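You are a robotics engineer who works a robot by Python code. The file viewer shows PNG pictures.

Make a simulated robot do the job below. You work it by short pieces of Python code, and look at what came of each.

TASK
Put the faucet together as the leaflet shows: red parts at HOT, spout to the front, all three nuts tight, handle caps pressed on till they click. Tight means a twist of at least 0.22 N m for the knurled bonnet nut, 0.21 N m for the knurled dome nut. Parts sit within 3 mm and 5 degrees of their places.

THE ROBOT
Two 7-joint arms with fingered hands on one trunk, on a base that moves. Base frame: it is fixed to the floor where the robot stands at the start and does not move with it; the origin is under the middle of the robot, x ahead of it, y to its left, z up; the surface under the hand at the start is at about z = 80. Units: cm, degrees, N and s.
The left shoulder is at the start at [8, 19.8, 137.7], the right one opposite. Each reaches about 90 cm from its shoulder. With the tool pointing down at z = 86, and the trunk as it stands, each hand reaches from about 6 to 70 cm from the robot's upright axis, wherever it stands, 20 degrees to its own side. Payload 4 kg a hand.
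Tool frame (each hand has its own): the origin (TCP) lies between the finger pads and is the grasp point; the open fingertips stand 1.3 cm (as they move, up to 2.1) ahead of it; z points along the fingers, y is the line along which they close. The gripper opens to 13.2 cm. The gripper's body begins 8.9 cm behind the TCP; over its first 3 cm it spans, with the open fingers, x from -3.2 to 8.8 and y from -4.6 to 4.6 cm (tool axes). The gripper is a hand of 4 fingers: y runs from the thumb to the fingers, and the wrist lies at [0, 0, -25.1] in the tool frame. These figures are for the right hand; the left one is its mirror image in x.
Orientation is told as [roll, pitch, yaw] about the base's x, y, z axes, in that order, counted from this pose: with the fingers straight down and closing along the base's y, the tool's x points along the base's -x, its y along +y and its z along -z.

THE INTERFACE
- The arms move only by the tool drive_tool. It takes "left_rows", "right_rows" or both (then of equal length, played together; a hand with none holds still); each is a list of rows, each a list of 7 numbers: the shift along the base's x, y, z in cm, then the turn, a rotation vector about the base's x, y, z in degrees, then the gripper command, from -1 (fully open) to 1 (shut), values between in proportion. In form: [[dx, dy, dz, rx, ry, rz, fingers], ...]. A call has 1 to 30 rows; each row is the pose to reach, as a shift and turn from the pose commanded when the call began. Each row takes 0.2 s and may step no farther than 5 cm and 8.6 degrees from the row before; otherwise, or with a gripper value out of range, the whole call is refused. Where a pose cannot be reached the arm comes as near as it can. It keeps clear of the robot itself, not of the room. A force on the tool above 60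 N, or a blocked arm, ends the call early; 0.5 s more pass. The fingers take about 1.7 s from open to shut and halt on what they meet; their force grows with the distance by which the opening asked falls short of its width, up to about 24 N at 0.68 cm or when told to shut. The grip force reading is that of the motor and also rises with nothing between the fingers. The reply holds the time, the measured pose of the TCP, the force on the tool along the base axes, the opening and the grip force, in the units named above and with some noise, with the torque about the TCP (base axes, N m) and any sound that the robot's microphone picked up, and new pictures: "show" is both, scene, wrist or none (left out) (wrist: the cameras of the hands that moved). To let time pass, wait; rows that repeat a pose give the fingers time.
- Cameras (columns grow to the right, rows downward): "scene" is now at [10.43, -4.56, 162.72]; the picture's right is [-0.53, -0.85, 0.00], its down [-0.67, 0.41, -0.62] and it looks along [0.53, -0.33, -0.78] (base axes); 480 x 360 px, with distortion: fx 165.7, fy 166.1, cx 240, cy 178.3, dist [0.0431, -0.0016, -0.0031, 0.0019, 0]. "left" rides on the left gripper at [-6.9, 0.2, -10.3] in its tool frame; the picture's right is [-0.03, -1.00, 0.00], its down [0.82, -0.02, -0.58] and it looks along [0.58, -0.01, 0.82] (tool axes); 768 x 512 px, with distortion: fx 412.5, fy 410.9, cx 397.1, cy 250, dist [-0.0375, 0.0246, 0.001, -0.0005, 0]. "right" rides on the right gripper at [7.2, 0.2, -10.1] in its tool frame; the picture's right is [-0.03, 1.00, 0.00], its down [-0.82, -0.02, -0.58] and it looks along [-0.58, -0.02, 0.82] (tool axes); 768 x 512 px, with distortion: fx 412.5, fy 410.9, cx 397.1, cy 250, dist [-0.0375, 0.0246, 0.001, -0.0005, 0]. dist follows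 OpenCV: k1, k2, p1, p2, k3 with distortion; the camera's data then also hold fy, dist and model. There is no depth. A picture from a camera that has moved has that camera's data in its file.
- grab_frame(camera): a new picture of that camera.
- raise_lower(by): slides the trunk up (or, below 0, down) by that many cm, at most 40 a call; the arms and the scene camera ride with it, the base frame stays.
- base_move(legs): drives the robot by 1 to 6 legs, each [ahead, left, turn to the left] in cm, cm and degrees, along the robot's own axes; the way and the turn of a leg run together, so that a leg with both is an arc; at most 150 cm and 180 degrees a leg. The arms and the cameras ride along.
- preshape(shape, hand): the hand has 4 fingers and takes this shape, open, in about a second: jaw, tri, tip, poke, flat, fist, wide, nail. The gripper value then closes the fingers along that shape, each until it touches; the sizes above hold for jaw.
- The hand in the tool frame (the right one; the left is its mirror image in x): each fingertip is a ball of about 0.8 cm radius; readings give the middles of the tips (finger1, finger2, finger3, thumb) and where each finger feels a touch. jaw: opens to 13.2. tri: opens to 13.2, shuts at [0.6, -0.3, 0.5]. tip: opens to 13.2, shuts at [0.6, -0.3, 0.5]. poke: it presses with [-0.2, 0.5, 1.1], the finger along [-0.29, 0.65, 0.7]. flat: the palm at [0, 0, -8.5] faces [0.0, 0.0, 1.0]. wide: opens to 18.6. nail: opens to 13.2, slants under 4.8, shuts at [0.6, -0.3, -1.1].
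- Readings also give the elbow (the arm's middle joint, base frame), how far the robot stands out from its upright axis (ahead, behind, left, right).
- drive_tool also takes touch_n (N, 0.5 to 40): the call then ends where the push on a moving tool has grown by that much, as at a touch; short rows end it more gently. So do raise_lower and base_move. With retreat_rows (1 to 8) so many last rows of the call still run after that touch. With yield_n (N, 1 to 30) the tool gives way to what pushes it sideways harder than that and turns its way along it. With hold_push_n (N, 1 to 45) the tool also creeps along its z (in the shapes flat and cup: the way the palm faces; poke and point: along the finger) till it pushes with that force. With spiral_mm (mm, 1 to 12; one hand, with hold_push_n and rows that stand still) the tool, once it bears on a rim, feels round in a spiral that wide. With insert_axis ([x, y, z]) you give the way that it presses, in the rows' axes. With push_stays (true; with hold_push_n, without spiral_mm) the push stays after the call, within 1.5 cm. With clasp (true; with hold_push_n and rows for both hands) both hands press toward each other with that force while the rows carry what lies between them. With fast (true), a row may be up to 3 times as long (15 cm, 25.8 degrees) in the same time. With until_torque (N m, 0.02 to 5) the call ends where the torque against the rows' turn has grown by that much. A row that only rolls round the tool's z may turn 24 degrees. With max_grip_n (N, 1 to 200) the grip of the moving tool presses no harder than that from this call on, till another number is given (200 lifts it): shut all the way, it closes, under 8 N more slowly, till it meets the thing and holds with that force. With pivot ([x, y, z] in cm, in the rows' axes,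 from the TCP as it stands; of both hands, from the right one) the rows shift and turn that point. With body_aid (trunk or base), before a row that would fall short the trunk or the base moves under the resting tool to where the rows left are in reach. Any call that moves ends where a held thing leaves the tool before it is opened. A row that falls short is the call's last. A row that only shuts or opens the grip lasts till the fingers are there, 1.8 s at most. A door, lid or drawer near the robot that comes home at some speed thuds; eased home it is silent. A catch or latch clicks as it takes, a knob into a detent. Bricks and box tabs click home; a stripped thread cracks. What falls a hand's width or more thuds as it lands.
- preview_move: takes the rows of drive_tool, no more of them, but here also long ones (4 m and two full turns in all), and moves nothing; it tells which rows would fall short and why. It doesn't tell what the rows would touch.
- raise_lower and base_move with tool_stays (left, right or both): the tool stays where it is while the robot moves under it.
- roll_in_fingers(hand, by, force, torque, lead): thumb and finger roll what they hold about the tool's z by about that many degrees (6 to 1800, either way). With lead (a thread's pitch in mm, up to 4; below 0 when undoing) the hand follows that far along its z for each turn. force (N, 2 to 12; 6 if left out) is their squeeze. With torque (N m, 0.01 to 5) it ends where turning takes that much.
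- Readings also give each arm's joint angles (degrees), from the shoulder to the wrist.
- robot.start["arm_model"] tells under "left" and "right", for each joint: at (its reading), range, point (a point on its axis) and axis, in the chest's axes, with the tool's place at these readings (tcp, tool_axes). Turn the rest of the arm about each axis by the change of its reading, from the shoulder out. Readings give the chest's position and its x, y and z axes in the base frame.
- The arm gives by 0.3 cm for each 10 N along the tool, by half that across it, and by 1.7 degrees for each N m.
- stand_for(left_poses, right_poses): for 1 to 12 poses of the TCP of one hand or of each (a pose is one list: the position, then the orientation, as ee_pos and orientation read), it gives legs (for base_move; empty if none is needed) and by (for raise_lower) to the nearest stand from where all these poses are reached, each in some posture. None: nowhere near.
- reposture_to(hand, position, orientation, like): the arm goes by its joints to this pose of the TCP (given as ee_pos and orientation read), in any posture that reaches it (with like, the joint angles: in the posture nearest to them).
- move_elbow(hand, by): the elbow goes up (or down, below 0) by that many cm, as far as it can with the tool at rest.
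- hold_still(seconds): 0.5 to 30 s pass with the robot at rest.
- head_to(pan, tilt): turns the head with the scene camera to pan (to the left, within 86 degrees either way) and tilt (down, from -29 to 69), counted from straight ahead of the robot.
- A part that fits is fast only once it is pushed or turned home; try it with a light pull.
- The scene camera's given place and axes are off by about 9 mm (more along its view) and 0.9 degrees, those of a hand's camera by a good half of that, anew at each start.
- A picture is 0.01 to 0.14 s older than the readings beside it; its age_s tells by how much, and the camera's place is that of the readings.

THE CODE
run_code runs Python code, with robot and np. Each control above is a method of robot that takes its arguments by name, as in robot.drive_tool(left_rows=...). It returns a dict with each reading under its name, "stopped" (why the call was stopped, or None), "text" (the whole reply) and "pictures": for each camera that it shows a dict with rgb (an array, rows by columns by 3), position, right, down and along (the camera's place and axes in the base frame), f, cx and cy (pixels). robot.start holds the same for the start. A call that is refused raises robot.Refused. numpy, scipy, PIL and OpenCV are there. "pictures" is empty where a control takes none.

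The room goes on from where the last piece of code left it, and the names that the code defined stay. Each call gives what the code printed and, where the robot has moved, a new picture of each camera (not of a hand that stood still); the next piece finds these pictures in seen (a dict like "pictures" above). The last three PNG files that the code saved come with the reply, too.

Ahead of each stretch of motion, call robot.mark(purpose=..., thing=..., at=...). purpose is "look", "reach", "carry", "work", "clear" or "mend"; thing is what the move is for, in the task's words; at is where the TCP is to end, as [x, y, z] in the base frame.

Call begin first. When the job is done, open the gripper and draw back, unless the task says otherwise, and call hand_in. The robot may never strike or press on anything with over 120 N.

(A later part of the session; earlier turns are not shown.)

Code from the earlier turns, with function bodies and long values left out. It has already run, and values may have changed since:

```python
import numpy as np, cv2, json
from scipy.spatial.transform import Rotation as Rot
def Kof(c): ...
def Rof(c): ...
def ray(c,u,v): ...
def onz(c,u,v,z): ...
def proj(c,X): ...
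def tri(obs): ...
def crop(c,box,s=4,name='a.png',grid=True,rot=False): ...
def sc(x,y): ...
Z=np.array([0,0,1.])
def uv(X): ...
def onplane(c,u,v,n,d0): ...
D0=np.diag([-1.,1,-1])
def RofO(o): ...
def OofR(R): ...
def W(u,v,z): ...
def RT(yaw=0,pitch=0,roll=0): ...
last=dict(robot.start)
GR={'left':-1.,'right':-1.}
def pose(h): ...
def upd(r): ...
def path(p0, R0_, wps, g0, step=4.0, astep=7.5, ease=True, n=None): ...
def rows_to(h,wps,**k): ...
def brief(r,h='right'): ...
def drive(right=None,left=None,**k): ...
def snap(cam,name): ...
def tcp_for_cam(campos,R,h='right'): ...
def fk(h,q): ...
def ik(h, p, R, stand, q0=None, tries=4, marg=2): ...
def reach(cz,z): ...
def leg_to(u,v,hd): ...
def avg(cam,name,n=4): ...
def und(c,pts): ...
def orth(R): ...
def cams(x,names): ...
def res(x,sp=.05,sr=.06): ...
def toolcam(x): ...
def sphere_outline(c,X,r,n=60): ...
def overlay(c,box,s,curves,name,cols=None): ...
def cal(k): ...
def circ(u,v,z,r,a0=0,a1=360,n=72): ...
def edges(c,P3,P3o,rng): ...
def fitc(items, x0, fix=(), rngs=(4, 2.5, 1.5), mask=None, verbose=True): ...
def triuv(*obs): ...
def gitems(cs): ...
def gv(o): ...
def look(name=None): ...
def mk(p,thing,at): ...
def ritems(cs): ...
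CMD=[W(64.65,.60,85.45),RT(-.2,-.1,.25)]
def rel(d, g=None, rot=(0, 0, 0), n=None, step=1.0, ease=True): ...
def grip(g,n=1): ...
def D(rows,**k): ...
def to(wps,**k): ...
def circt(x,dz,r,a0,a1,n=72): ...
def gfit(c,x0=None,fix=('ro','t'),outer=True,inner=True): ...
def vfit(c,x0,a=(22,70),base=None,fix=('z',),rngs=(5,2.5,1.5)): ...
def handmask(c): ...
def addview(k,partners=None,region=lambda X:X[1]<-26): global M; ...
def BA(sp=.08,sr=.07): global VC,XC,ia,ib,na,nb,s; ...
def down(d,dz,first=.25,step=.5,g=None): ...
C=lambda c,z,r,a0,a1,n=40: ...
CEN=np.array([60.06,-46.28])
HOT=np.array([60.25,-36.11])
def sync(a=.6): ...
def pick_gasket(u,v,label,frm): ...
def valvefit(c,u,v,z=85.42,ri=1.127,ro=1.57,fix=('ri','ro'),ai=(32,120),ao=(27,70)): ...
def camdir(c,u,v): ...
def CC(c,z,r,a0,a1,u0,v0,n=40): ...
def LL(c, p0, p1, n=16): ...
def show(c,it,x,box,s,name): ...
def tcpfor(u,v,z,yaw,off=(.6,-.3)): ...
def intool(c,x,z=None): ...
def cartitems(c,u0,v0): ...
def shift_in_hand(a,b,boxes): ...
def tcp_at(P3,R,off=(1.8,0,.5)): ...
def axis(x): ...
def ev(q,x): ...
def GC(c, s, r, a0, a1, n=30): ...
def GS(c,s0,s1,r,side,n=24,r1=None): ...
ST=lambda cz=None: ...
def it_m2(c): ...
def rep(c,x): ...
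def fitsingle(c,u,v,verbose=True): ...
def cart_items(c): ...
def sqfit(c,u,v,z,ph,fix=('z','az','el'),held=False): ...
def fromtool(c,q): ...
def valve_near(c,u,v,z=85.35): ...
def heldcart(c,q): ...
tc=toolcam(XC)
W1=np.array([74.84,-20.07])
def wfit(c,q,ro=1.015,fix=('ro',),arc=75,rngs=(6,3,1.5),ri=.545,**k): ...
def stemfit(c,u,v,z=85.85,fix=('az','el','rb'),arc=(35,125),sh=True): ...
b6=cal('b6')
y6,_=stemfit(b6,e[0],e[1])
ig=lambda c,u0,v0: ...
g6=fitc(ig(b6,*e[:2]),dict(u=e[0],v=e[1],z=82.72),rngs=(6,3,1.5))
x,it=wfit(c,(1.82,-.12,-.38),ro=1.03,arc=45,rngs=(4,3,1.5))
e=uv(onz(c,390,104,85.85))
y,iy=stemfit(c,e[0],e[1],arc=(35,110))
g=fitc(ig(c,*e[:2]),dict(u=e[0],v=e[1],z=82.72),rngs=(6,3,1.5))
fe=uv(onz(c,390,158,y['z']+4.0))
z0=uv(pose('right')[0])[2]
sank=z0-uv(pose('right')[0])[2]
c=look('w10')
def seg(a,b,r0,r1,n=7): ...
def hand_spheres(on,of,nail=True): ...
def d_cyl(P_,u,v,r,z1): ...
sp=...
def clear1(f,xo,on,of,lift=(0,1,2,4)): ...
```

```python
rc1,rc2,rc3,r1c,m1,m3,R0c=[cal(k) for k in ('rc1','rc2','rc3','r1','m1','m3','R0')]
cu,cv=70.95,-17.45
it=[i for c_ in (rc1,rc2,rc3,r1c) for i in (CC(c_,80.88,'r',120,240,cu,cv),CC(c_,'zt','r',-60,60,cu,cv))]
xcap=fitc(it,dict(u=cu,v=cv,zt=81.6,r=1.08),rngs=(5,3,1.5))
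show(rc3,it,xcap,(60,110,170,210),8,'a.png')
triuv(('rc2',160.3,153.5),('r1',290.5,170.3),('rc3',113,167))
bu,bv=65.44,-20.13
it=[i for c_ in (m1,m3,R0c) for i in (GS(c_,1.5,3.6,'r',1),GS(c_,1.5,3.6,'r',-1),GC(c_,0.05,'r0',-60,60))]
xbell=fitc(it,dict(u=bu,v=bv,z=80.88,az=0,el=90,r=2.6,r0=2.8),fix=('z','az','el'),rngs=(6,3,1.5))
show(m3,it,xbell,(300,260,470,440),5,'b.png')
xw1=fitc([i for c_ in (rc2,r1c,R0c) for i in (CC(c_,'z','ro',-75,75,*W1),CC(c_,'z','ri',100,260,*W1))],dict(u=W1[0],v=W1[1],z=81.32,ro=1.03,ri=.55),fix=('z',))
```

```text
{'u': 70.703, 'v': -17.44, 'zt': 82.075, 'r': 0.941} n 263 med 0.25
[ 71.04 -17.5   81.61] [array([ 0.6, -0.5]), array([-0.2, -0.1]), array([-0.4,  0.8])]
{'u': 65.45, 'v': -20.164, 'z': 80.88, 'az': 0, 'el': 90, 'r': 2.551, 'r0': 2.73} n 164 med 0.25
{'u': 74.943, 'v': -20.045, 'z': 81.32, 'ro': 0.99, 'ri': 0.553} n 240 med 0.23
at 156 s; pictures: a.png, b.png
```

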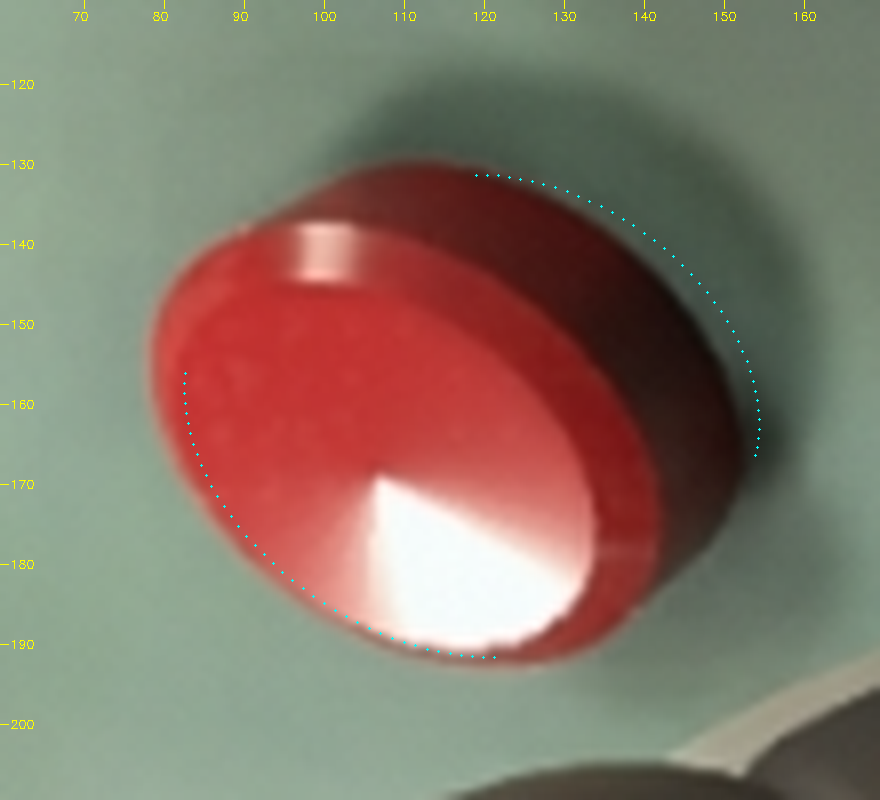

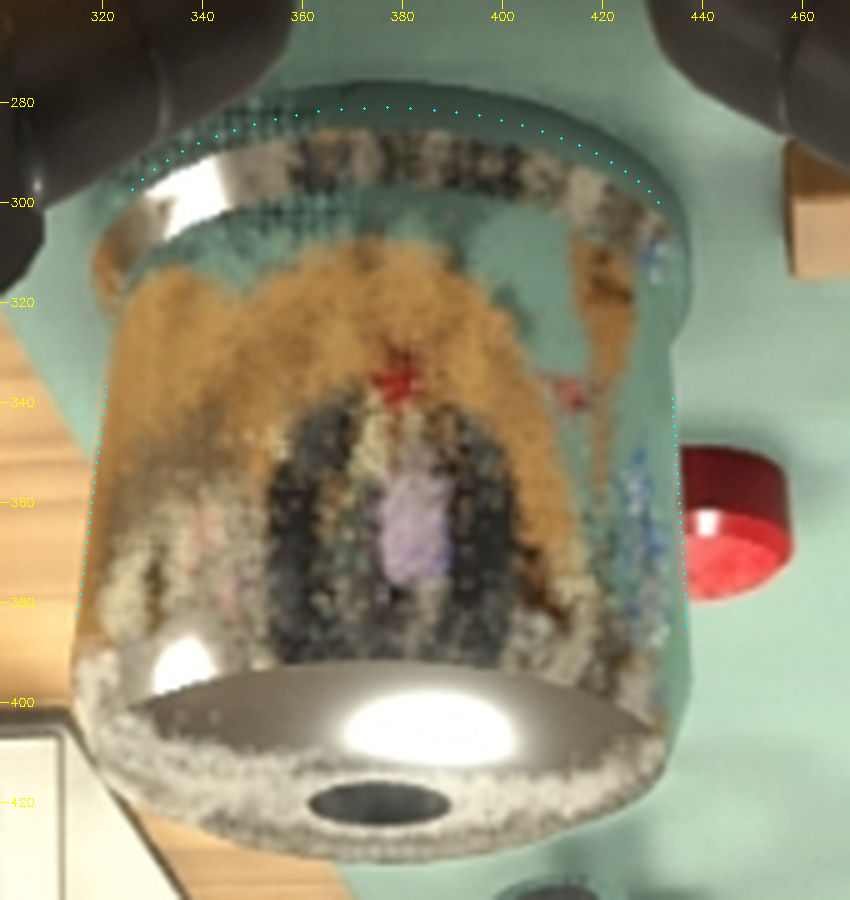

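```python
ap=triuv(('rc2',160.3,153.5),('r1',290.5,170.3),('rc3',106.5,169))
for c_ in (rc1,rc2,rc3,r1c):
    e=uv(onz(c_,*{id(rc1):(204.5,155),id(rc2):(160.3,153.5),id(rc3):(106.5,169),id(r1c):(290.5,170.3)}[id(c_)],ap[2]))
    it=[CC(c_,80.9,'r',130,230,*e[:2]),CC(c_,'zt','r',-80,80,*e[:2])]
    xcap=fitc(it,dict(u=e[0],v=e[1],zt=81.6,r=1.0),rngs=(4,2.5,1.5))
W1=np.array([74.9,-20.05])
def hand_spheres(on,of,nail=True):
    out=[]
    for xx,o in ((1.8,on),(-1.8,of)):
        y0=o/2+.8
        for sg in (1,-1):
            if nail: P_=[(xx,sg*y0,-1.13),(xx,sg*(y0+1.85),-1.75),(xx,sg*(4.3+y0*.68),-4.6),(xx,sg*3.2,-10)]
            else: P_=[(xx,sg*y0,.5),(xx,sg*(1.5+y0*.92),-1.3),(xx,sg*(3.4+y0*.55),-4.3),(xx,sg*3.2,-10)]
            th=.2 if (xx>0 and sg<0) else 0
            out+=seg(P_[0],P_[1],.82,.92)+seg(P_[1],P_[2],.92,1.2+th)+seg(P_[2],P_[3],1.2+th,1.4+th)
    return np.array([o[0] for o in out]),np.array([o[1] for o in out])
def clear1(f,xo,on,of,lift=(0,1,2,4)):
    S,r=hand_spheres(on,of);Rl_=Rot.from_euler('z',f,degrees=True).as_matrix()@D0;res={}
    for dz in lift:
        P_=(S-[xo,0,0])@Rl_.T+[W1[0],W1[1],80.5+dz]
        dd=dict(bell=(np.minimum(d_cyl(P_,65.45,-20.16,2.55,85.5),d_cyl(P_,65.45,-20.16,2.88,81.8))-r).min(),cap=(d_cyl(P_,ap[0],ap[1],1.0,81.68)-r).min(),spout=(np.linalg.norm(P_[:,None]-sp,axis=2).min(1)-.97-r).min())
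        for k in dd: res[k]=float(round(min(res.get(k,9),dd[k]),2))
    return res
for f in range(22,48,3): print(f,clear1(f,-1.8,2.6,2.6),clear1(f,-1.8,0,1.4))
```

```text
[ 70.76 -17.5   82.13] [array([-1.7, -0.2]), array([0.3, 0.1]), array([ 1.5, -0.2])]
{'u': 70.954, 'v': -17.377, 'zt': 80.578, 'r': 1.159} n 65 med 0.14
{'u': 70.871, 'v': -17.472, 'zt': 81.558, 'r': 1.107} n 77 med 0.11
{'u': 71.001, 'v': -17.572, 'zt': 81.29, 'r': 1.138} n 55 med 0.08
{'u': 70.834, 'v': -17.512, 'zt': 81.633, 'r': 1.093} n 78 med 0.03
22 {'bell': 1.45, 'cap': -0.57, 'spout': 2.33} {'bell': 1.5, 'cap': -0.19, 'spout': 2.25}
25 {'bell': 1.26, 'cap': -0.48, 'spout': 2.23} {'bell': 1.32, 'cap': -0.02, 'spout': 2.17}
28 {'bell': 1.06, 'cap': -0.36, 'spout': 2.12} {'bell': 1.07, 'cap': 0.17, 'spout': 2.07}
31 {'bell': 0.87, 'cap': -0.21, 'spout': 2.01} {'bell': 0.81, 'cap': 0.37, 'spout': 1.97}
34 {'bell': 0.58, 'cap': -0.04, 'spout': 1.89} {'bell': 0.56, 'cap': 0.48, 'spout': 1.86}
37 {'bell': 0.27, 'cap': 0.11, 'spout': 1.77} {'bell': 0.33, 'cap': 0.34, 'spout': 1.73}
40 {'bell': -0.03, 'cap': -0.04, 'spout': 1.63} {'bell': 0.13, 'cap': 0.22, 'spout': 1.6}
43 {'bell': -0.3, 'cap': -0.17, 'spout': 1.49} {'bell': -0.04, 'cap': 0.11, 'spout': 1.46}
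46 {'bell': -0.55, 'cap': -0.27, 'spout': 1.34} {'bell': -0.17, 'cap': 0.02, 'spout': 1.32}
at 156 s; pictures: none, as the robot has not moved
```

```python
sync(.6)
Rv=RT(36);t=tcp_at((*W1,84.6),Rv,(-1.8,0,0))
mk('reach','white washer by the spout',W(*t)-4*Z)
rows=to([((64,-40,92.8),RT(8),gv(2.4)),(t+[-.6,-1.5,5.5],RT(34),gv(2.4)),(t+[0,0,3.3],Rv,gv(2.4))],step=3.6)
D(rows);print(last['right_fingertips'])
c=look('x1');x1=c
q=intool(c,dict(u=W1[0],v=W1[1],z=81.32));print(q)
x,it=wfit(c,q,ro=1.03,fix=('z',),rngs=(7,4,1.5))
print('cap',intool(c,dict(u=70.9,v=-17.5,z=81.8)))
show(c,it,x,(300,60,640,300),4,'a.png')
```

```text
t=159.2 right uvz=[ 73.44 -21.21  87.77] o=[ 0.1 -0.1 35.7] F=[ 0.43 -0.59  0.6 ] T=[0.01, 0.03, -0.05] open=2.44 gf=0.2 stop=None
   read-cmd [ 0.   -0.1  -0.13] [ 0.1 -0.1 -0.3] J [46.0, 4.4, 22.3, 77.2, 132.8, 130.7, -1.1]
[[1.78, 2.02, -1.06], [-1.8, 1.98, -1.07], [-1.7, -2.03, -1.13], [1.82, -1.96, -1.15]]
[-1.8  -0.01  6.44]
{'u': 74.851, 'v': -20.064, 'z': np.float64(81.32), 'ro': 1.019, 'ri': 0.531} n 80 med 0.02
in tool [-1.75  0.01  6.44]
cap [-0.04  4.4   5.96]
at 159 s; pictures: scene, right, a.png
```

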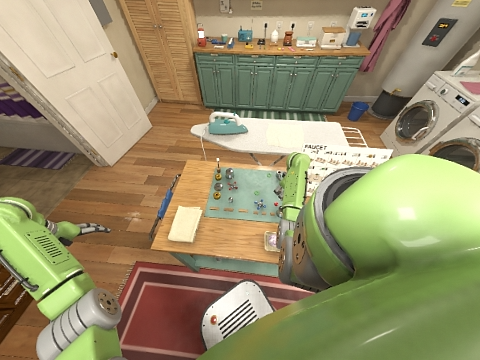

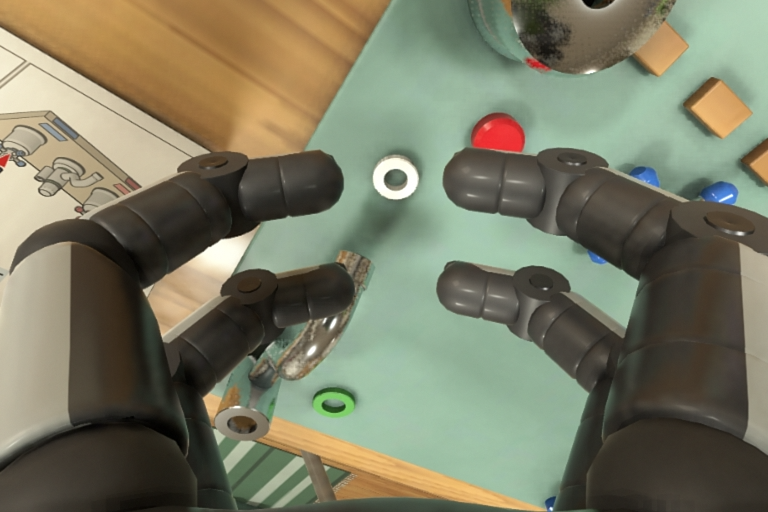

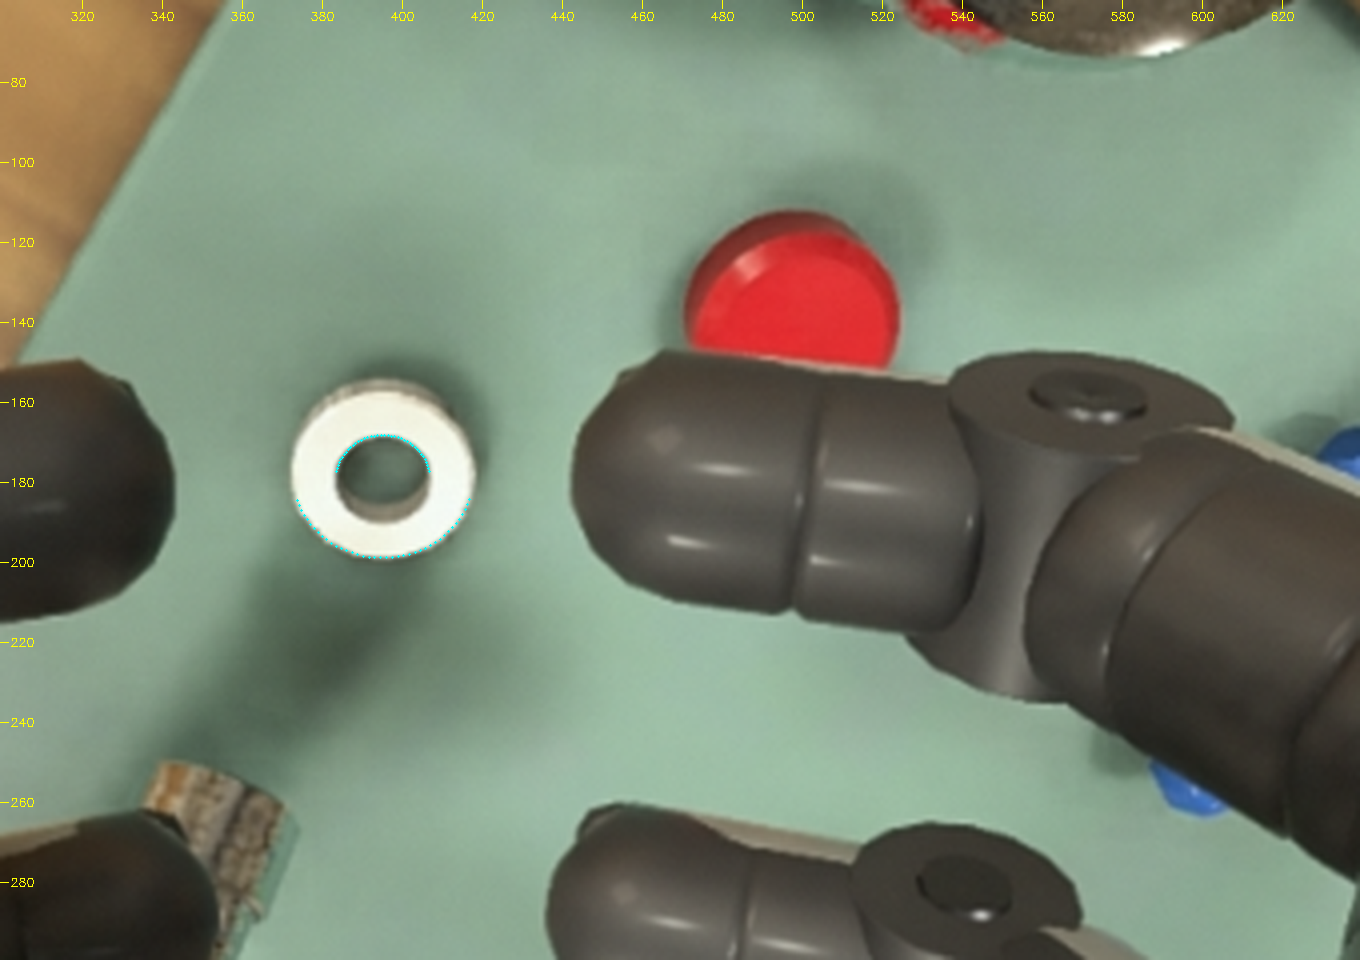

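```python
e=uv(onz(c,499,143,81.75));it=[CC(c,80.9,'r',130,230,*e[:2]),CC(c,81.6,'r',150,210,*e[:2]),CC(c,81.6,'r',-130,-90,*e[:2])]
xcap=fitc(it[:1],dict(u=e[0],v=e[1],r=1.1),fix=('r',),rngs=(5,3,1.5));print('cap',intool(c,xcap,81.7))
D(rel((0,0,-5.4),step=1.6),touch_n=3)
c=look('x2');x2=c
x,it=wfit(c,(-1.8,0,1.1),ro=1.03,rngs=(9,4,1.5));show(c,it,x,(300,120,640,340),4,'a.png')
```

```text
{'u': 70.834, 'v': -17.517, 'r': 1.1} n 40 med 0.0
cap [0.03 4.42 6.06]
t=161.7 right uvz=[ 73.4  -21.05  82.42] o=[ 0.1 -0.2 35.7] F=[-0.22  0.03 -0.1 ] T=[-0.03, 0.01, 0.0] open=2.44 gf=0.1 stop=None
   read-cmd [-0.04  0.06 -0.08] [ 0.1 -0.2 -0.3] J [46.0, 7.1, 15.0, 73.1, 141.2, 116.8, 7.2]
{'u': 75.14, 'v': -20.017, 'z': 81.186, 'ro': 1.03, 'ri': 0.554} n 80 med 0.01
in tool [-1.96 -0.02  1.34]
at 162 s; pictures: scene, right, a.png
```

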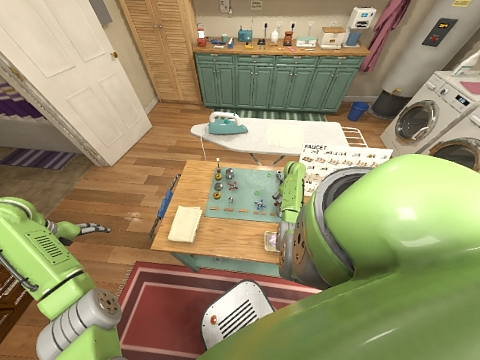

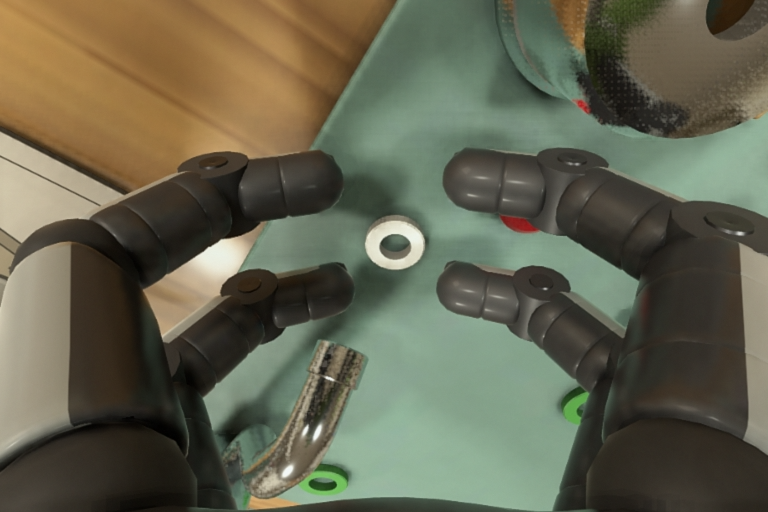

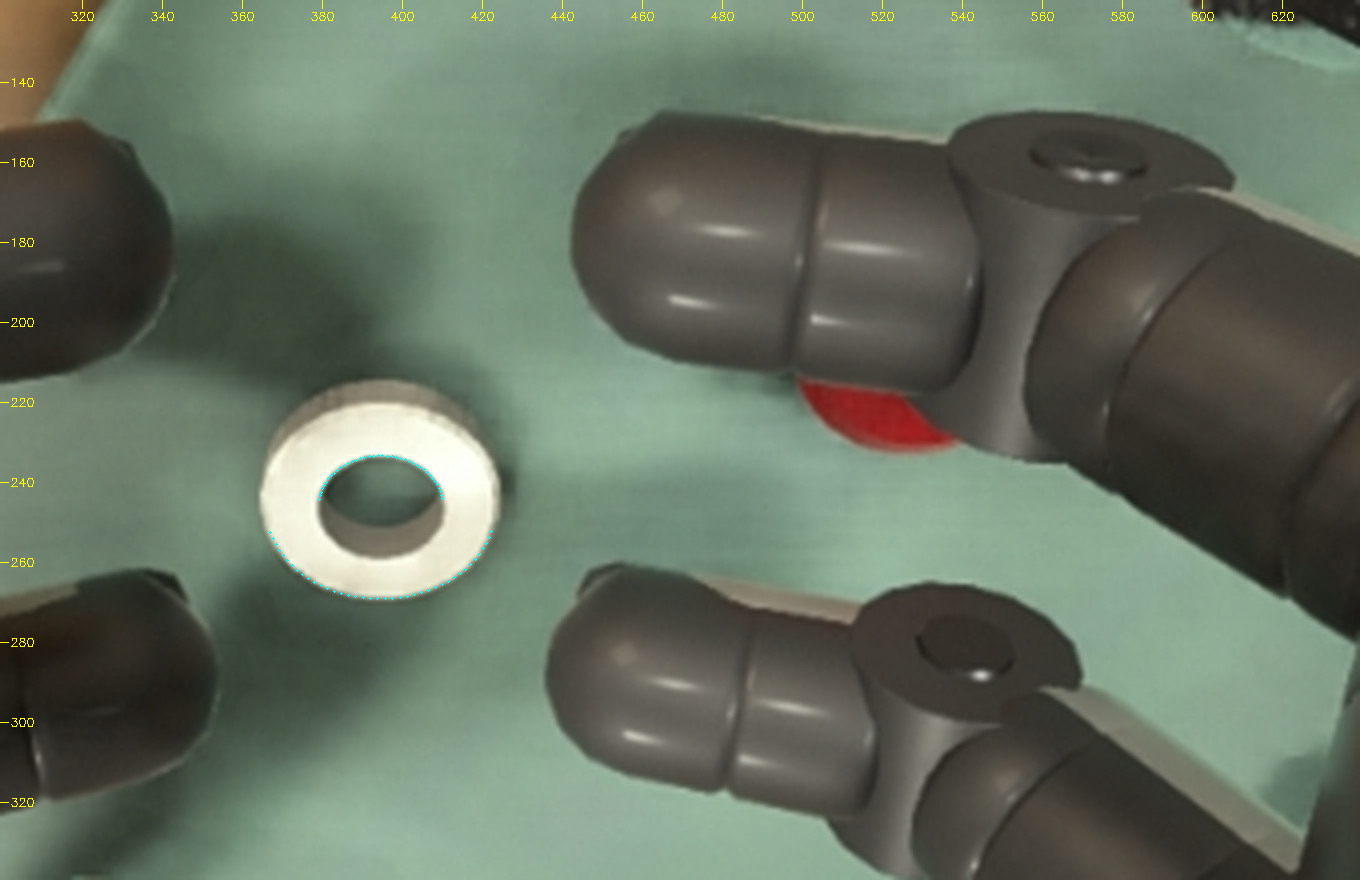

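```python
D(down((0,0),2.2,first=.6,step=.35),touch_n=2.5)
print(last['right_fingertips'])
c=look('x3');x3=c
x,it=wfit(c,(-1.8,0,-.7),ro=1.03,fix=('z',),rngs=(9,4,1.5));show(c,it,x,(300,120,640,340),4,'a.png')
```

```text
t=163.6 right uvz=[ 73.35 -21.12  80.47] o=[ 0.1 -0.4 35.8] F=[-0.21  0.88  1.4 ] T=[0.0, -0.02, 0.04] open=2.45 gf=0.0 stop=stopped in row 6 (right hand): the force on the tool changed by as much as was asked; the commanded pose now lies on the row's line, as far along as the tool got
   read-cmd [0. 0. 0.] [0. 0. 0.] J [46.0, 8.3, 12.6, 70.9, 143.9, 111.8, 9.9]
    right_touch: [-, [-1.56, 1.59, -0.33], [-1.56, -1.83, -0.28], -]
    stopped in row 6 (right hand): the force on the tool changed by as much as was asked; the commanded pose now lies on the row's line, as far along as the tool got
[[1.78, 2.02, -1.06], [-1.75, 2.12, -1.09], [-1.7, -2.03, -1.13], [1.82, -1.96, -1.15]]
{'u': 75.058, 'v': -19.999, 'z': np.float64(81.341), 'ro': 1.023, 'ri': 0.546} n 80 med 0.02
in tool [-1.95 -0.04 -0.7 ]
at 164 s; pictures: scene, right, a.png
```

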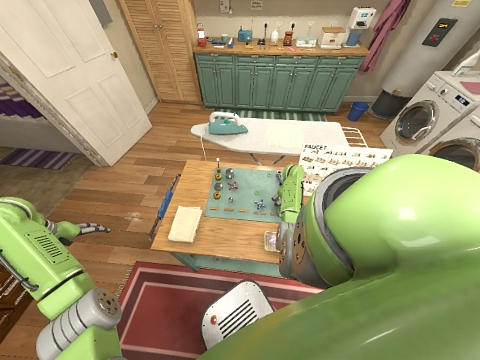

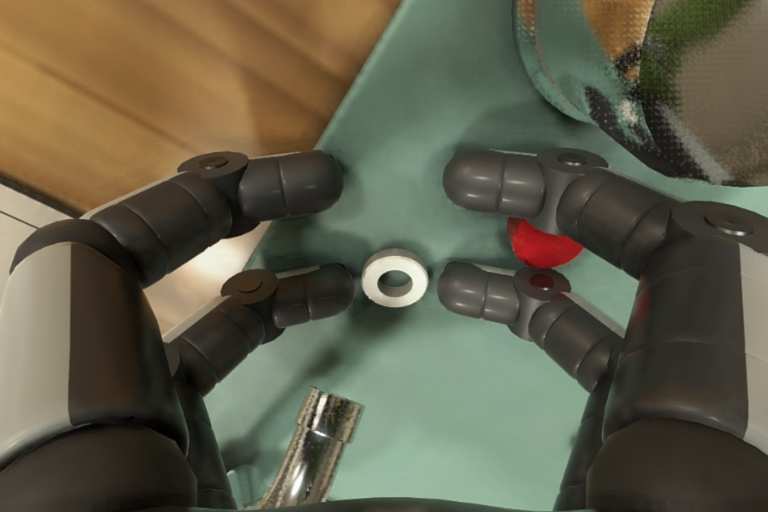

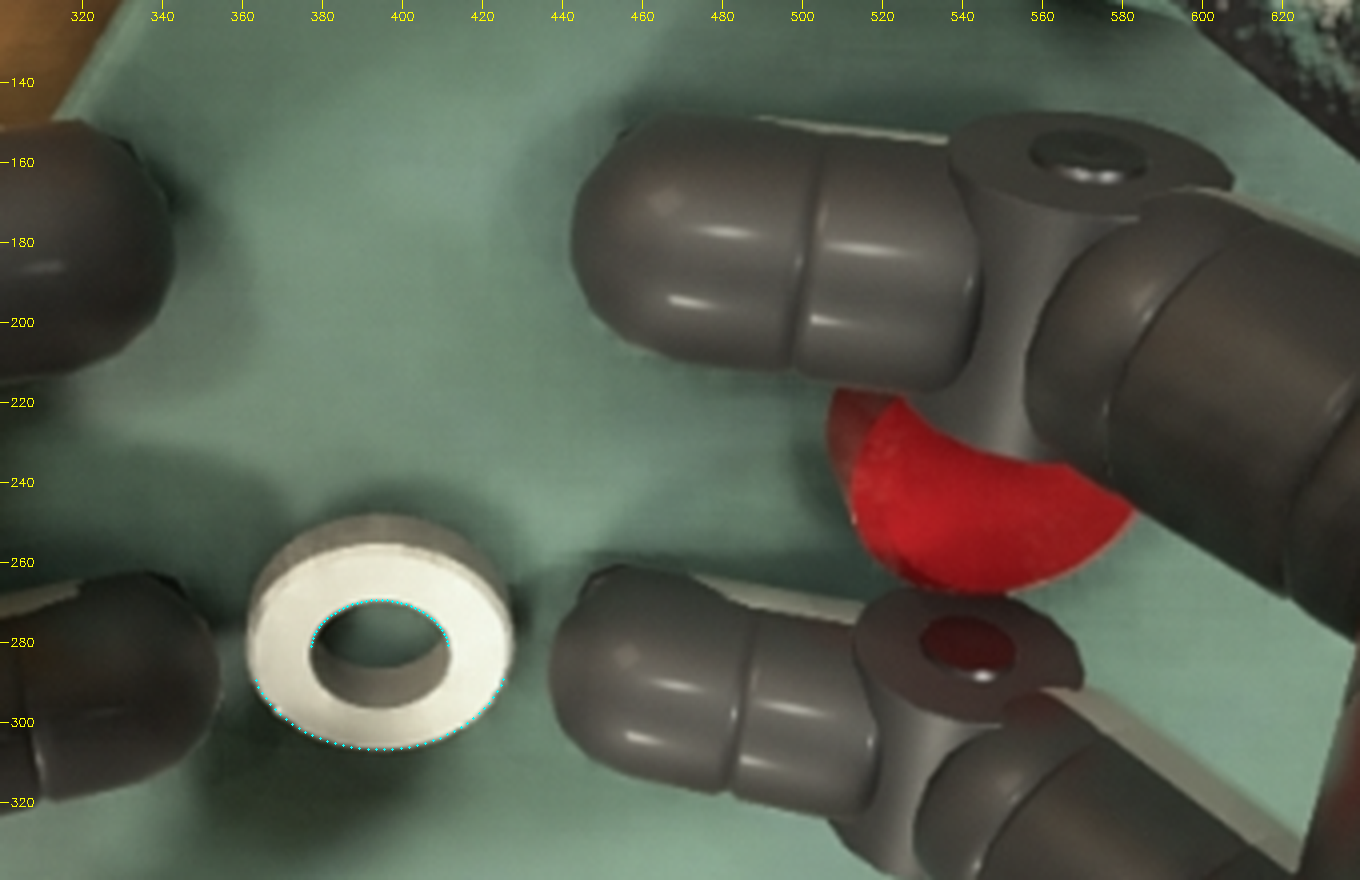

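```python
print(proj(tc,[(-1.8,2.08,-1.11),(-1.8,-2.03,-1.13)]))
p,R=c['ctcp'];d=R@np.array([-.13,-.02,0]);g0=GR['right']
D([[*map(float,d),0,0,0,g0]]*2+[[*map(float,d),0,0,0,1.]]*6,max_grip_n=5,hold_push_n=3)
print(last['right_fingertips'])
c=look('x4');x4=c
x,it=wfit(c,(-1.8,0,-.7),ro=1.03,arc=45,fix=('z',),rngs=(7,4,1.5));show(c,it,x,(320,130,470,330),5,'a.png')
```

```text
[[463.79 287.04]
 [328.99 289.22]]
t=165.7 right uvz=[ 73.71 -21.1   80.55] o=[ 0.  -0.3 35.8] F=[ 1.52 -2.75  2.8 ] T=[-0.01, 0.08, 0.05] open=0.56 gf=2.6 stop=None
   read-cmd [0. 0. 0.] [0. 0. 0.] J [45.9, 8.9, 12.4, 70.4, 143.9, 111.5, 10.1]
    right_touch: [-, [-1.92, 1.0, -0.83], [-1.8, -0.88, -0.8], [1.84, -0.54, -0.59]]
[[1.81, 0.68, -1.03], [-1.81, 1.71, -1.03], [-1.82, -1.53, -1.03], [1.77, -0.8, -1.06]]
{'u': 75.088, 'v': -20.087, 'z': np.float64(81.072), 'ro': 1.025, 'ri': 0.551} n 80 med 0.03
in tool [-1.76 -0.01 -0.7 ]
at 166 s; pictures: scene, right, a.png
```

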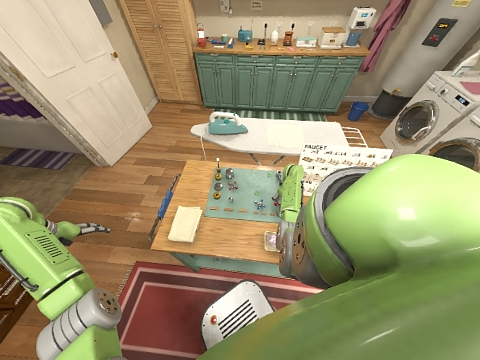

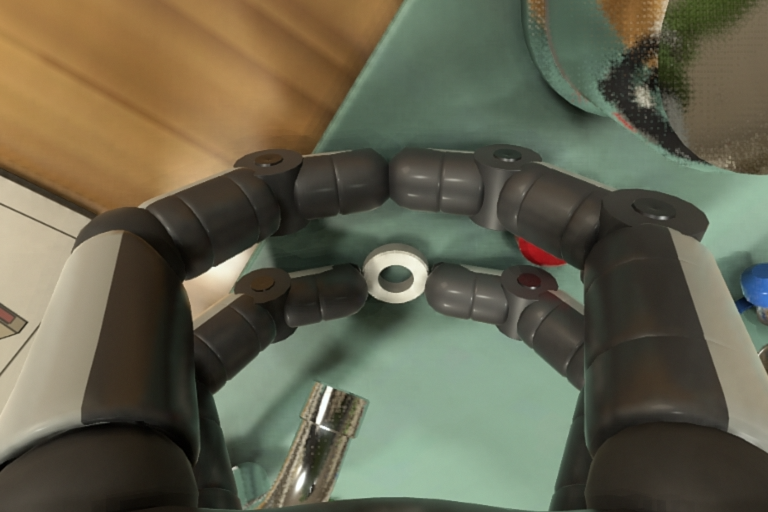

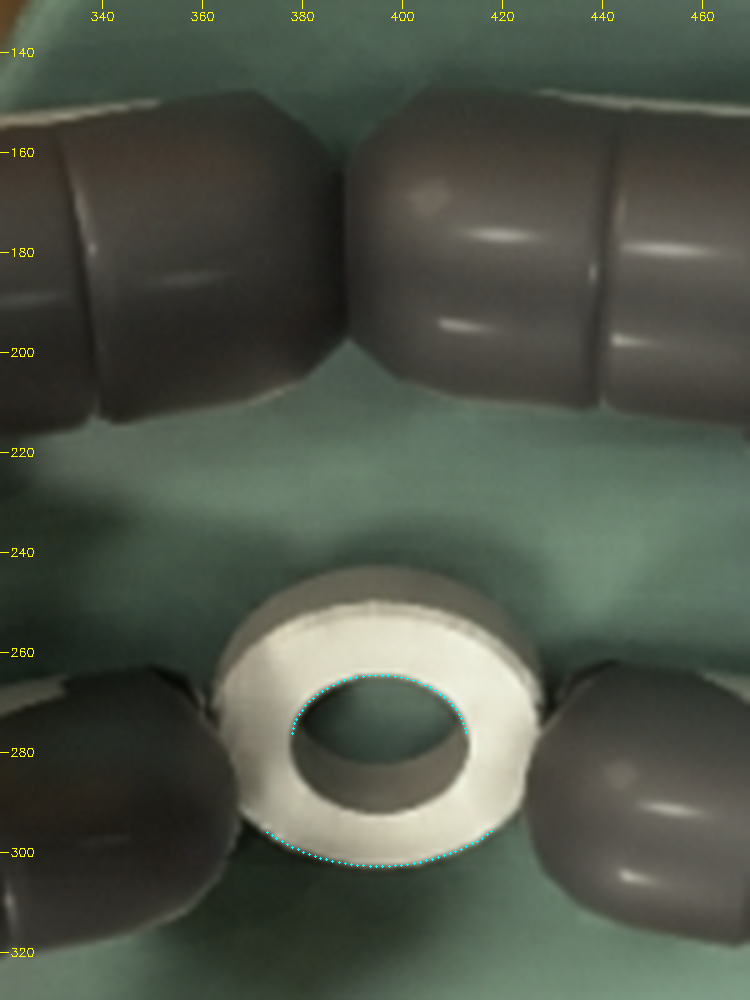

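```python
mk('carry','white washer to the HOT stem',W(HOT[0]-1.8,HOT[1],86))
D([[0,0,0,0,0,0,1.]]+[[0,0,.8*i,0,0,0,1.] for i in (1,2,3)])
print(last['right_fingertips'])
c=look('x5');x5=c;print(shift_in_hand(x4,c,[(372,255,420,298)]))
x,it=wfit(c,(-1.78,0,-.55),ro=1.025,arc=45,rngs=(7,4,1.5));show(c,it,x,(320,130,470,330),5,'a.png')
```

```text
t=167.1 right uvz=[ 73.56 -21.1   82.82] o=[ 0.1 -0.4 35.7] F=[-0.39  0.5  -0.4 ] T=[0.0, 0.02, 0.01] open=0.54 gf=5.0 stop=None
   read-cmd [-0.16 -0.   -0.13] [ 0.1 -0.1 -0.1] J [45.8, 7.1, 15.4, 73.2, 140.9, 117.4, 7.1]
    right_touch: [-, [-1.69, 1.0, -0.51], [-1.78, -0.9, -0.52], -]
[[1.81, 0.36, -1.04], [-1.77, 1.45, -1.21], [-1.83, -1.56, -1.21], [1.77, -0.8, -1.06]]
[(0.5, -3.25, 0.59)]
{'u': 75.788, 'v': -19.415, 'z': 82.352, 'ro': 1.025, 'ri': 0.611} n 80 med 0.01
in tool [-2.59  0.01  0.45]
at 167 s; pictures: scene, right, a.png
```

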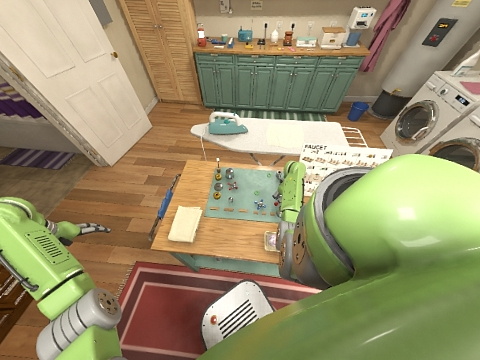

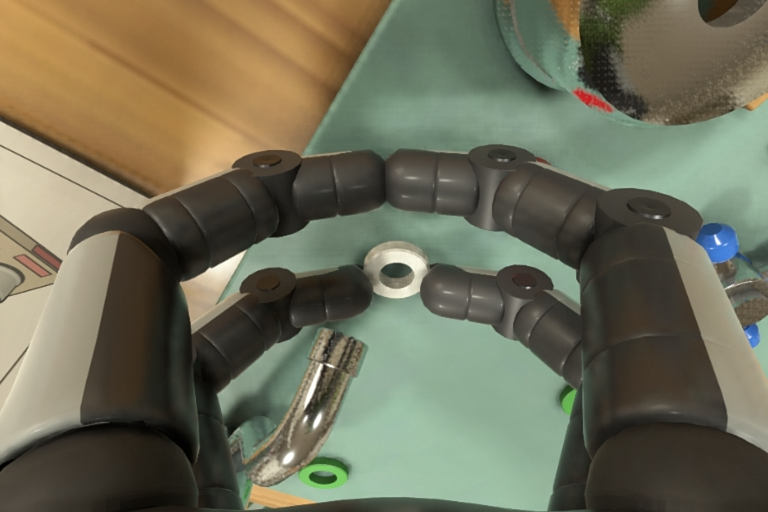

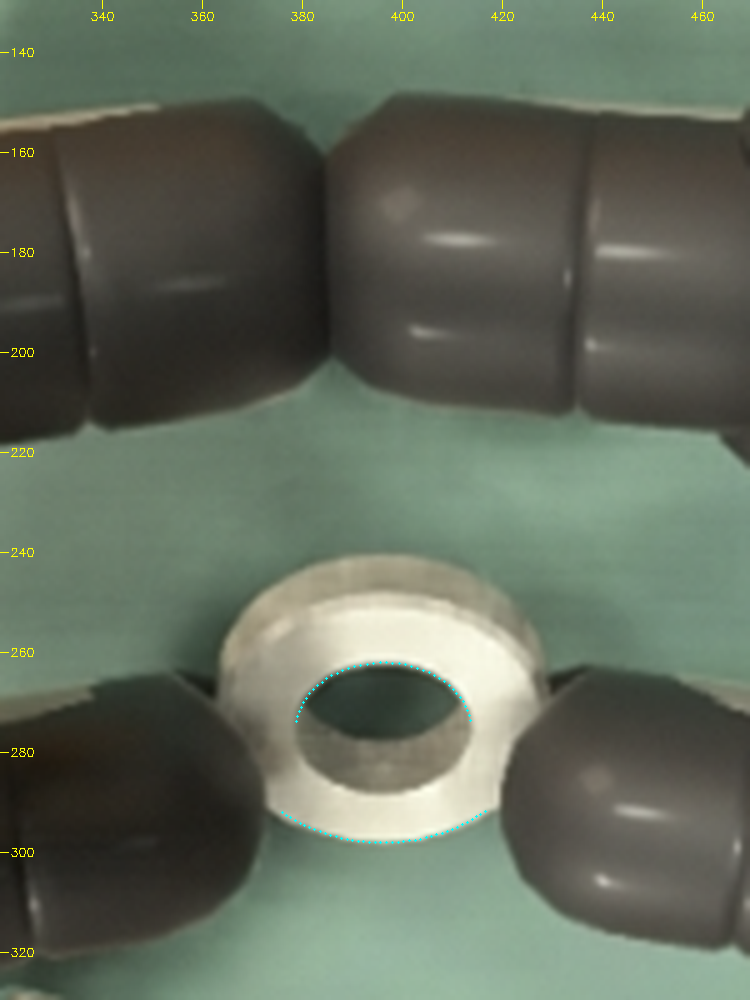

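```python
def wfit3(c,q,tx=0,ro=1.025,ri=.551,th=.45,fix=('ro','ri','th'),rngs=(4,2.5,1.5),arc=45):
    p,R=c['ctcp'];e=fromtool(c,q);n=uv(R@np.array([-np.sin(np.radians(tx)),0,-np.cos(np.radians(tx))]))
    u0,v0=e[:2]
    it=[CC(c,'z','ro',-arc,arc,u0,v0),CC(c,'z','ri',90,270,u0,v0),CC(c,'z','ri',-70,70,u0,v0),CC(c,'z-th','ri',-40,40,u0,v0),CC(c,'z-th','ro',115,245,u0,v0)]
    x=fitc(it,dict(u=e[0],v=e[1],z=e[2],ro=ro,ri=ri,th=th,a=-n[0]/n[2],b=-n[1]/n[2]),fix=fix,rngs=rngs)
    nn=R.T@W(-x['a'],-x['b'],1);print('in tool',intool(c,x),'tilt',np.degrees(np.arctan2(-nn[:2],-nn[2])));return x,it
x,it=wfit3(x4,(-1.76,0,-.7),fix=('ro','a','b'));TW=x['th'];RI=x['ri']
x,it=wfit3(x5,(-1.76,0,-.55),tx=4,th=TW,ri=RI);show(x5,it,x,(340,220,450,320),8,'a.png')
sync(.7)
p=uv(CMD[0]);Rh=RT(20);t=tcp_at((*HOT,91.1),Rh,(-1.78,.02,0))
rows=to([(p+[0,0,4.8],None),(p+[-3,-3,9.3],RT(33)),(t+[1.5,1.5,1.1],Rh),(t,Rh)],step=3)
D(rows)
c=look('x6');x6=c;print(shift_in_hand(x5,c,[(372,250,420,295)]))
crop(c,(330,130,460,320),5,'b.png')
```

```text
{'u': 75.112, 'v': -20.072, 'z': 81.047, 'ro': 1.025, 'ri': 0.562, 'th': 0.496, 'a': np.float64(0.002), 'b': np.float64(-0.0)} n 197 med 0.02
in tool [-1.79 -0.01 -0.68] tilt [-0.  0.]
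{'u': 75.124, 'v': -19.886, 'z': 83.327, 'ro': 1.025, 'ri': 0.562, 'th': 0.496, 'a': -0.057, 'b': -0.05} n 200 med 0.01
in tool [-1.78  0.02 -0.53] tilt [ 4.53 -0.41]
t=169.8 right uvz=[ 58.54 -36.76  91.03] o=[ 0.2  0.  20.4] F=[0.46 0.8  0.4 ] T=[-0.02, 0.02, -0.02] open=0.5 gf=5.1 stop=None
   read-cmd [-0.04 -0.02 -0.07] [0.2 0.  0.4] J [76.1, -15.7, 36.4, 90.0, 123.5, 143.6, -25.2]
    right_touch: [-, [-1.73, 0.95, -0.49], [-1.84, -0.9, -0.43], -]
[(-0.25, -1.75, 0.51)]
at 170 s; pictures: scene, right, a.png, b.png
```

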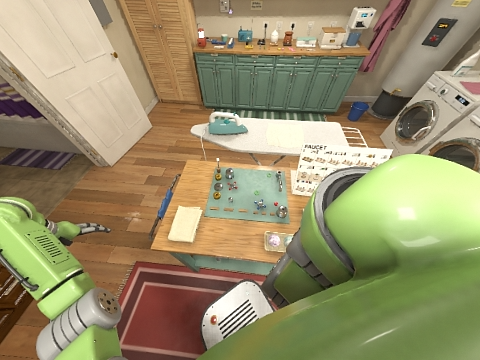

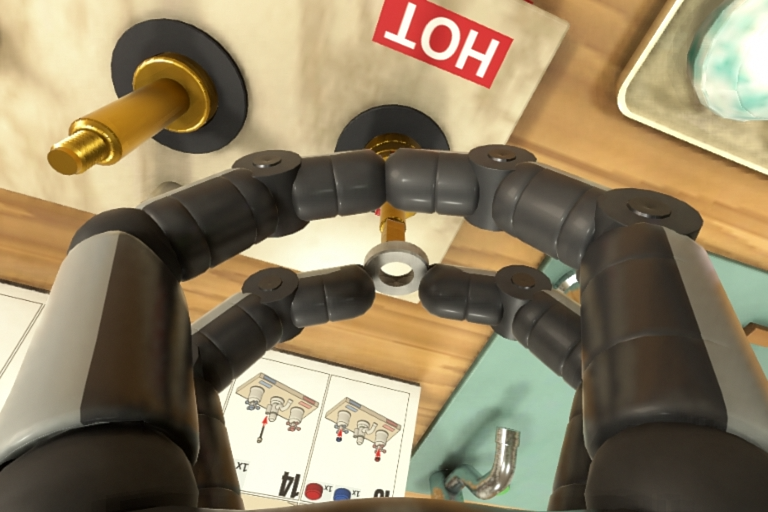

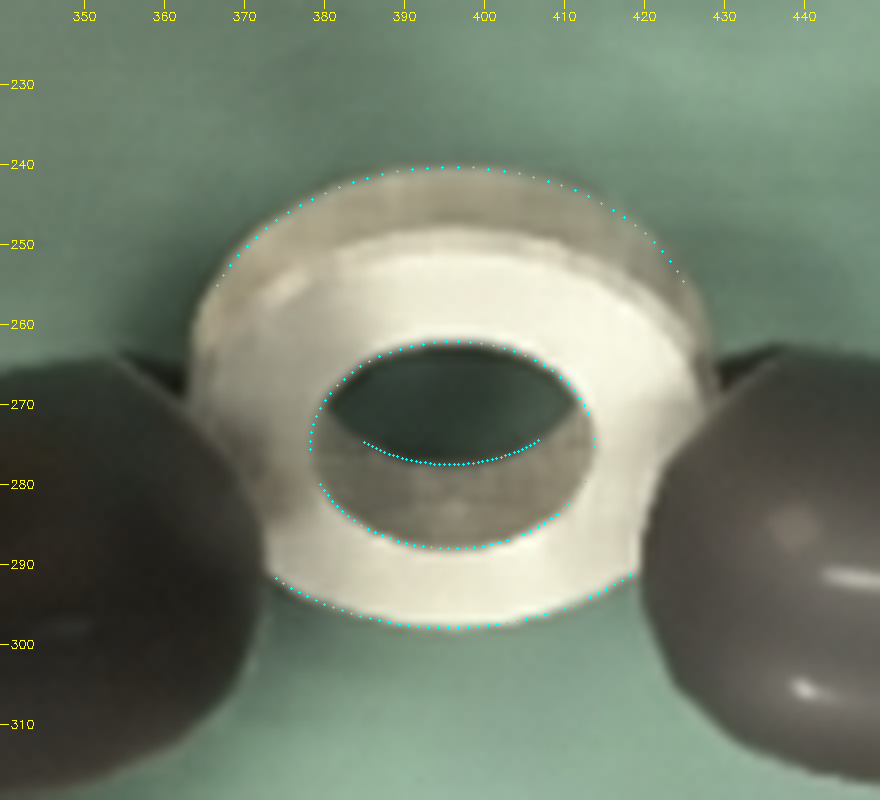

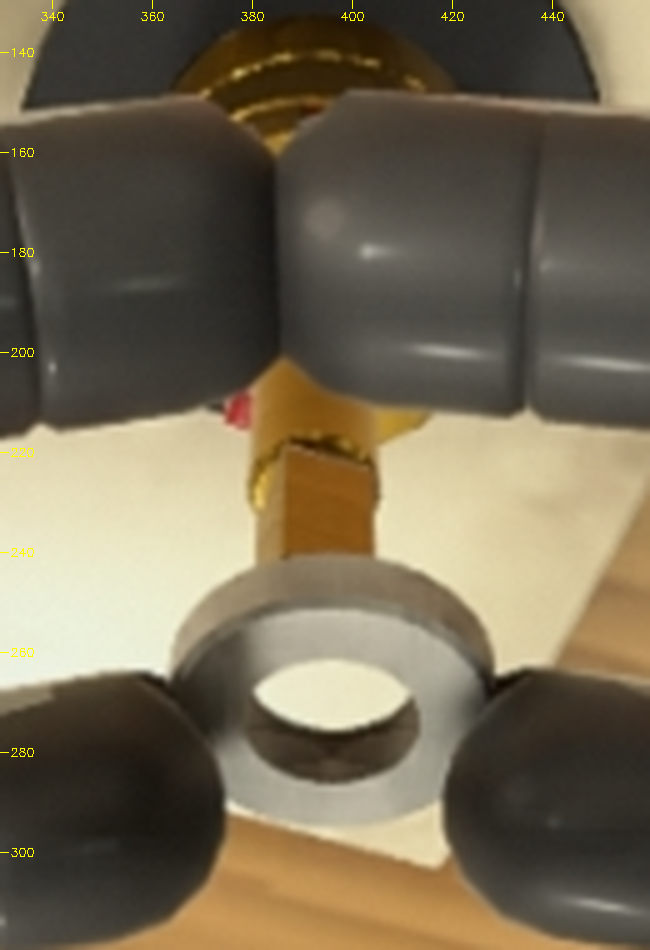

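```python
x,it=wfit3(c,(-1.78,0.02,-.48),tx=7,th=TW,ri=RI)
n6=cal('n6')
def ig2(c,u0,v0,arcs): return [CC(c,'z' if abs((a0+a1)/2)<105 else 'z-.26',2.89,a0,a1,u0,v0) for a0,a1 in arcs]
def gask(c,uv0,arcs,z=82.72,fix=()):
    return fitc(ig2(c,*uv0,arcs),dict(u=uv0[0],v=uv0[1],z=z),fix=fix,rngs=(8,4,1.5))
gh6=gask(n6,HOT,[(60,100),(-100,-60),(115,245)]);gc6=gask(n6,CEN,[(40,100),(-100,-40),(115,245)])
e=uv(onz(n6,398,117,85.9));s6,_=stemfit(n6,e[0],e[1],arc=(35,100))
print('n6 stem-gasket',[round(s6[k]-gh6[k],3) for k in 'uvz'],'gaskets',np.hypot(gh6['u']-gc6['u'],gh6['v']-gc6['v']))
gc=gask(c,CEN,[(40,100),(-100,-40),(115,245)]);gh=gask(c,HOT,[(112,248)],z=gc['z'],fix=('z',));print('gaskets',np.hypot(gh['u']-gc['u'],gh['v']-gc['v']))
zs=gc['z']+3.17+s6['hq']
iy=[GC(c,0,.49,-100,-30),GC(c,0,.49,30,100)]
e=uv(onz(c,392.5,226,zs));y=fitc(iy,dict(u=e[0],v=e[1],z=zs,az=0,el=90),fix=('z','az','el'),rngs=(3,2,1.5))
print('stem from gasket',gh['u']+s6['u']-gh6['u'],gh['v']+s6['v']-gh6['v'])
print('washer',x['u'],x['v'],x['z'],'stem top',zs+1.45)
overlay(c,(330,95,460,320),4,[proj(c,f(x)) for _,f in it]+[proj(c,f(y)) for _,f in iy]+[proj(c,circ(gh['u'],gh['v'],gh['z']-.26,2.89))],'a.png')
```

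```text
{'u': 60.242, 'v': -36.021, 'z': 91.403, 'ro': 1.025, 'ri': 0.562, 'th': 0.496, 'a': -0.115, 'b': -0.036} n 190 med 0.04
in tool [-1.83  0.01 -0.4 ] tilt [6.9  0.36]
{'u': 60.305, 'v': -36.161, 'z': 82.828} n 115 med 0.02
{'u': 60.123, 'v': -46.234, 'z': 82.84} n 120 med 0.01
{'u': 60.268, 'v': -36.138, 'z': 85.984, 'az': 0, 'el': 90, 'rb': 1.022, 'rs': 0.489, 'hq': 2.782} n 120 med 0.12
n6 stem-gasket [-0.037, 0.023, 3.156] gaskets 10.074324392731238
{'u': 60.138, 'v': -46.227, 'z': 82.738} n 120 med 0.01
{'u': 60.303, 'v': -36.163, 'z': 82.738} n 40 med 0.04
gaskets 10.06581975643059
{'u': 60.205, 'v': -36.161, 'z': 88.689, 'az': 0, 'el': 90} n 57 med 0.26
stem from gasket 60.26663879271159 -36.13928800775597
washer 60.24213180948895 -36.020982980855884 91.40285017781044 stem top 90.13943137197792
at 170 s; pictures: a.png
```

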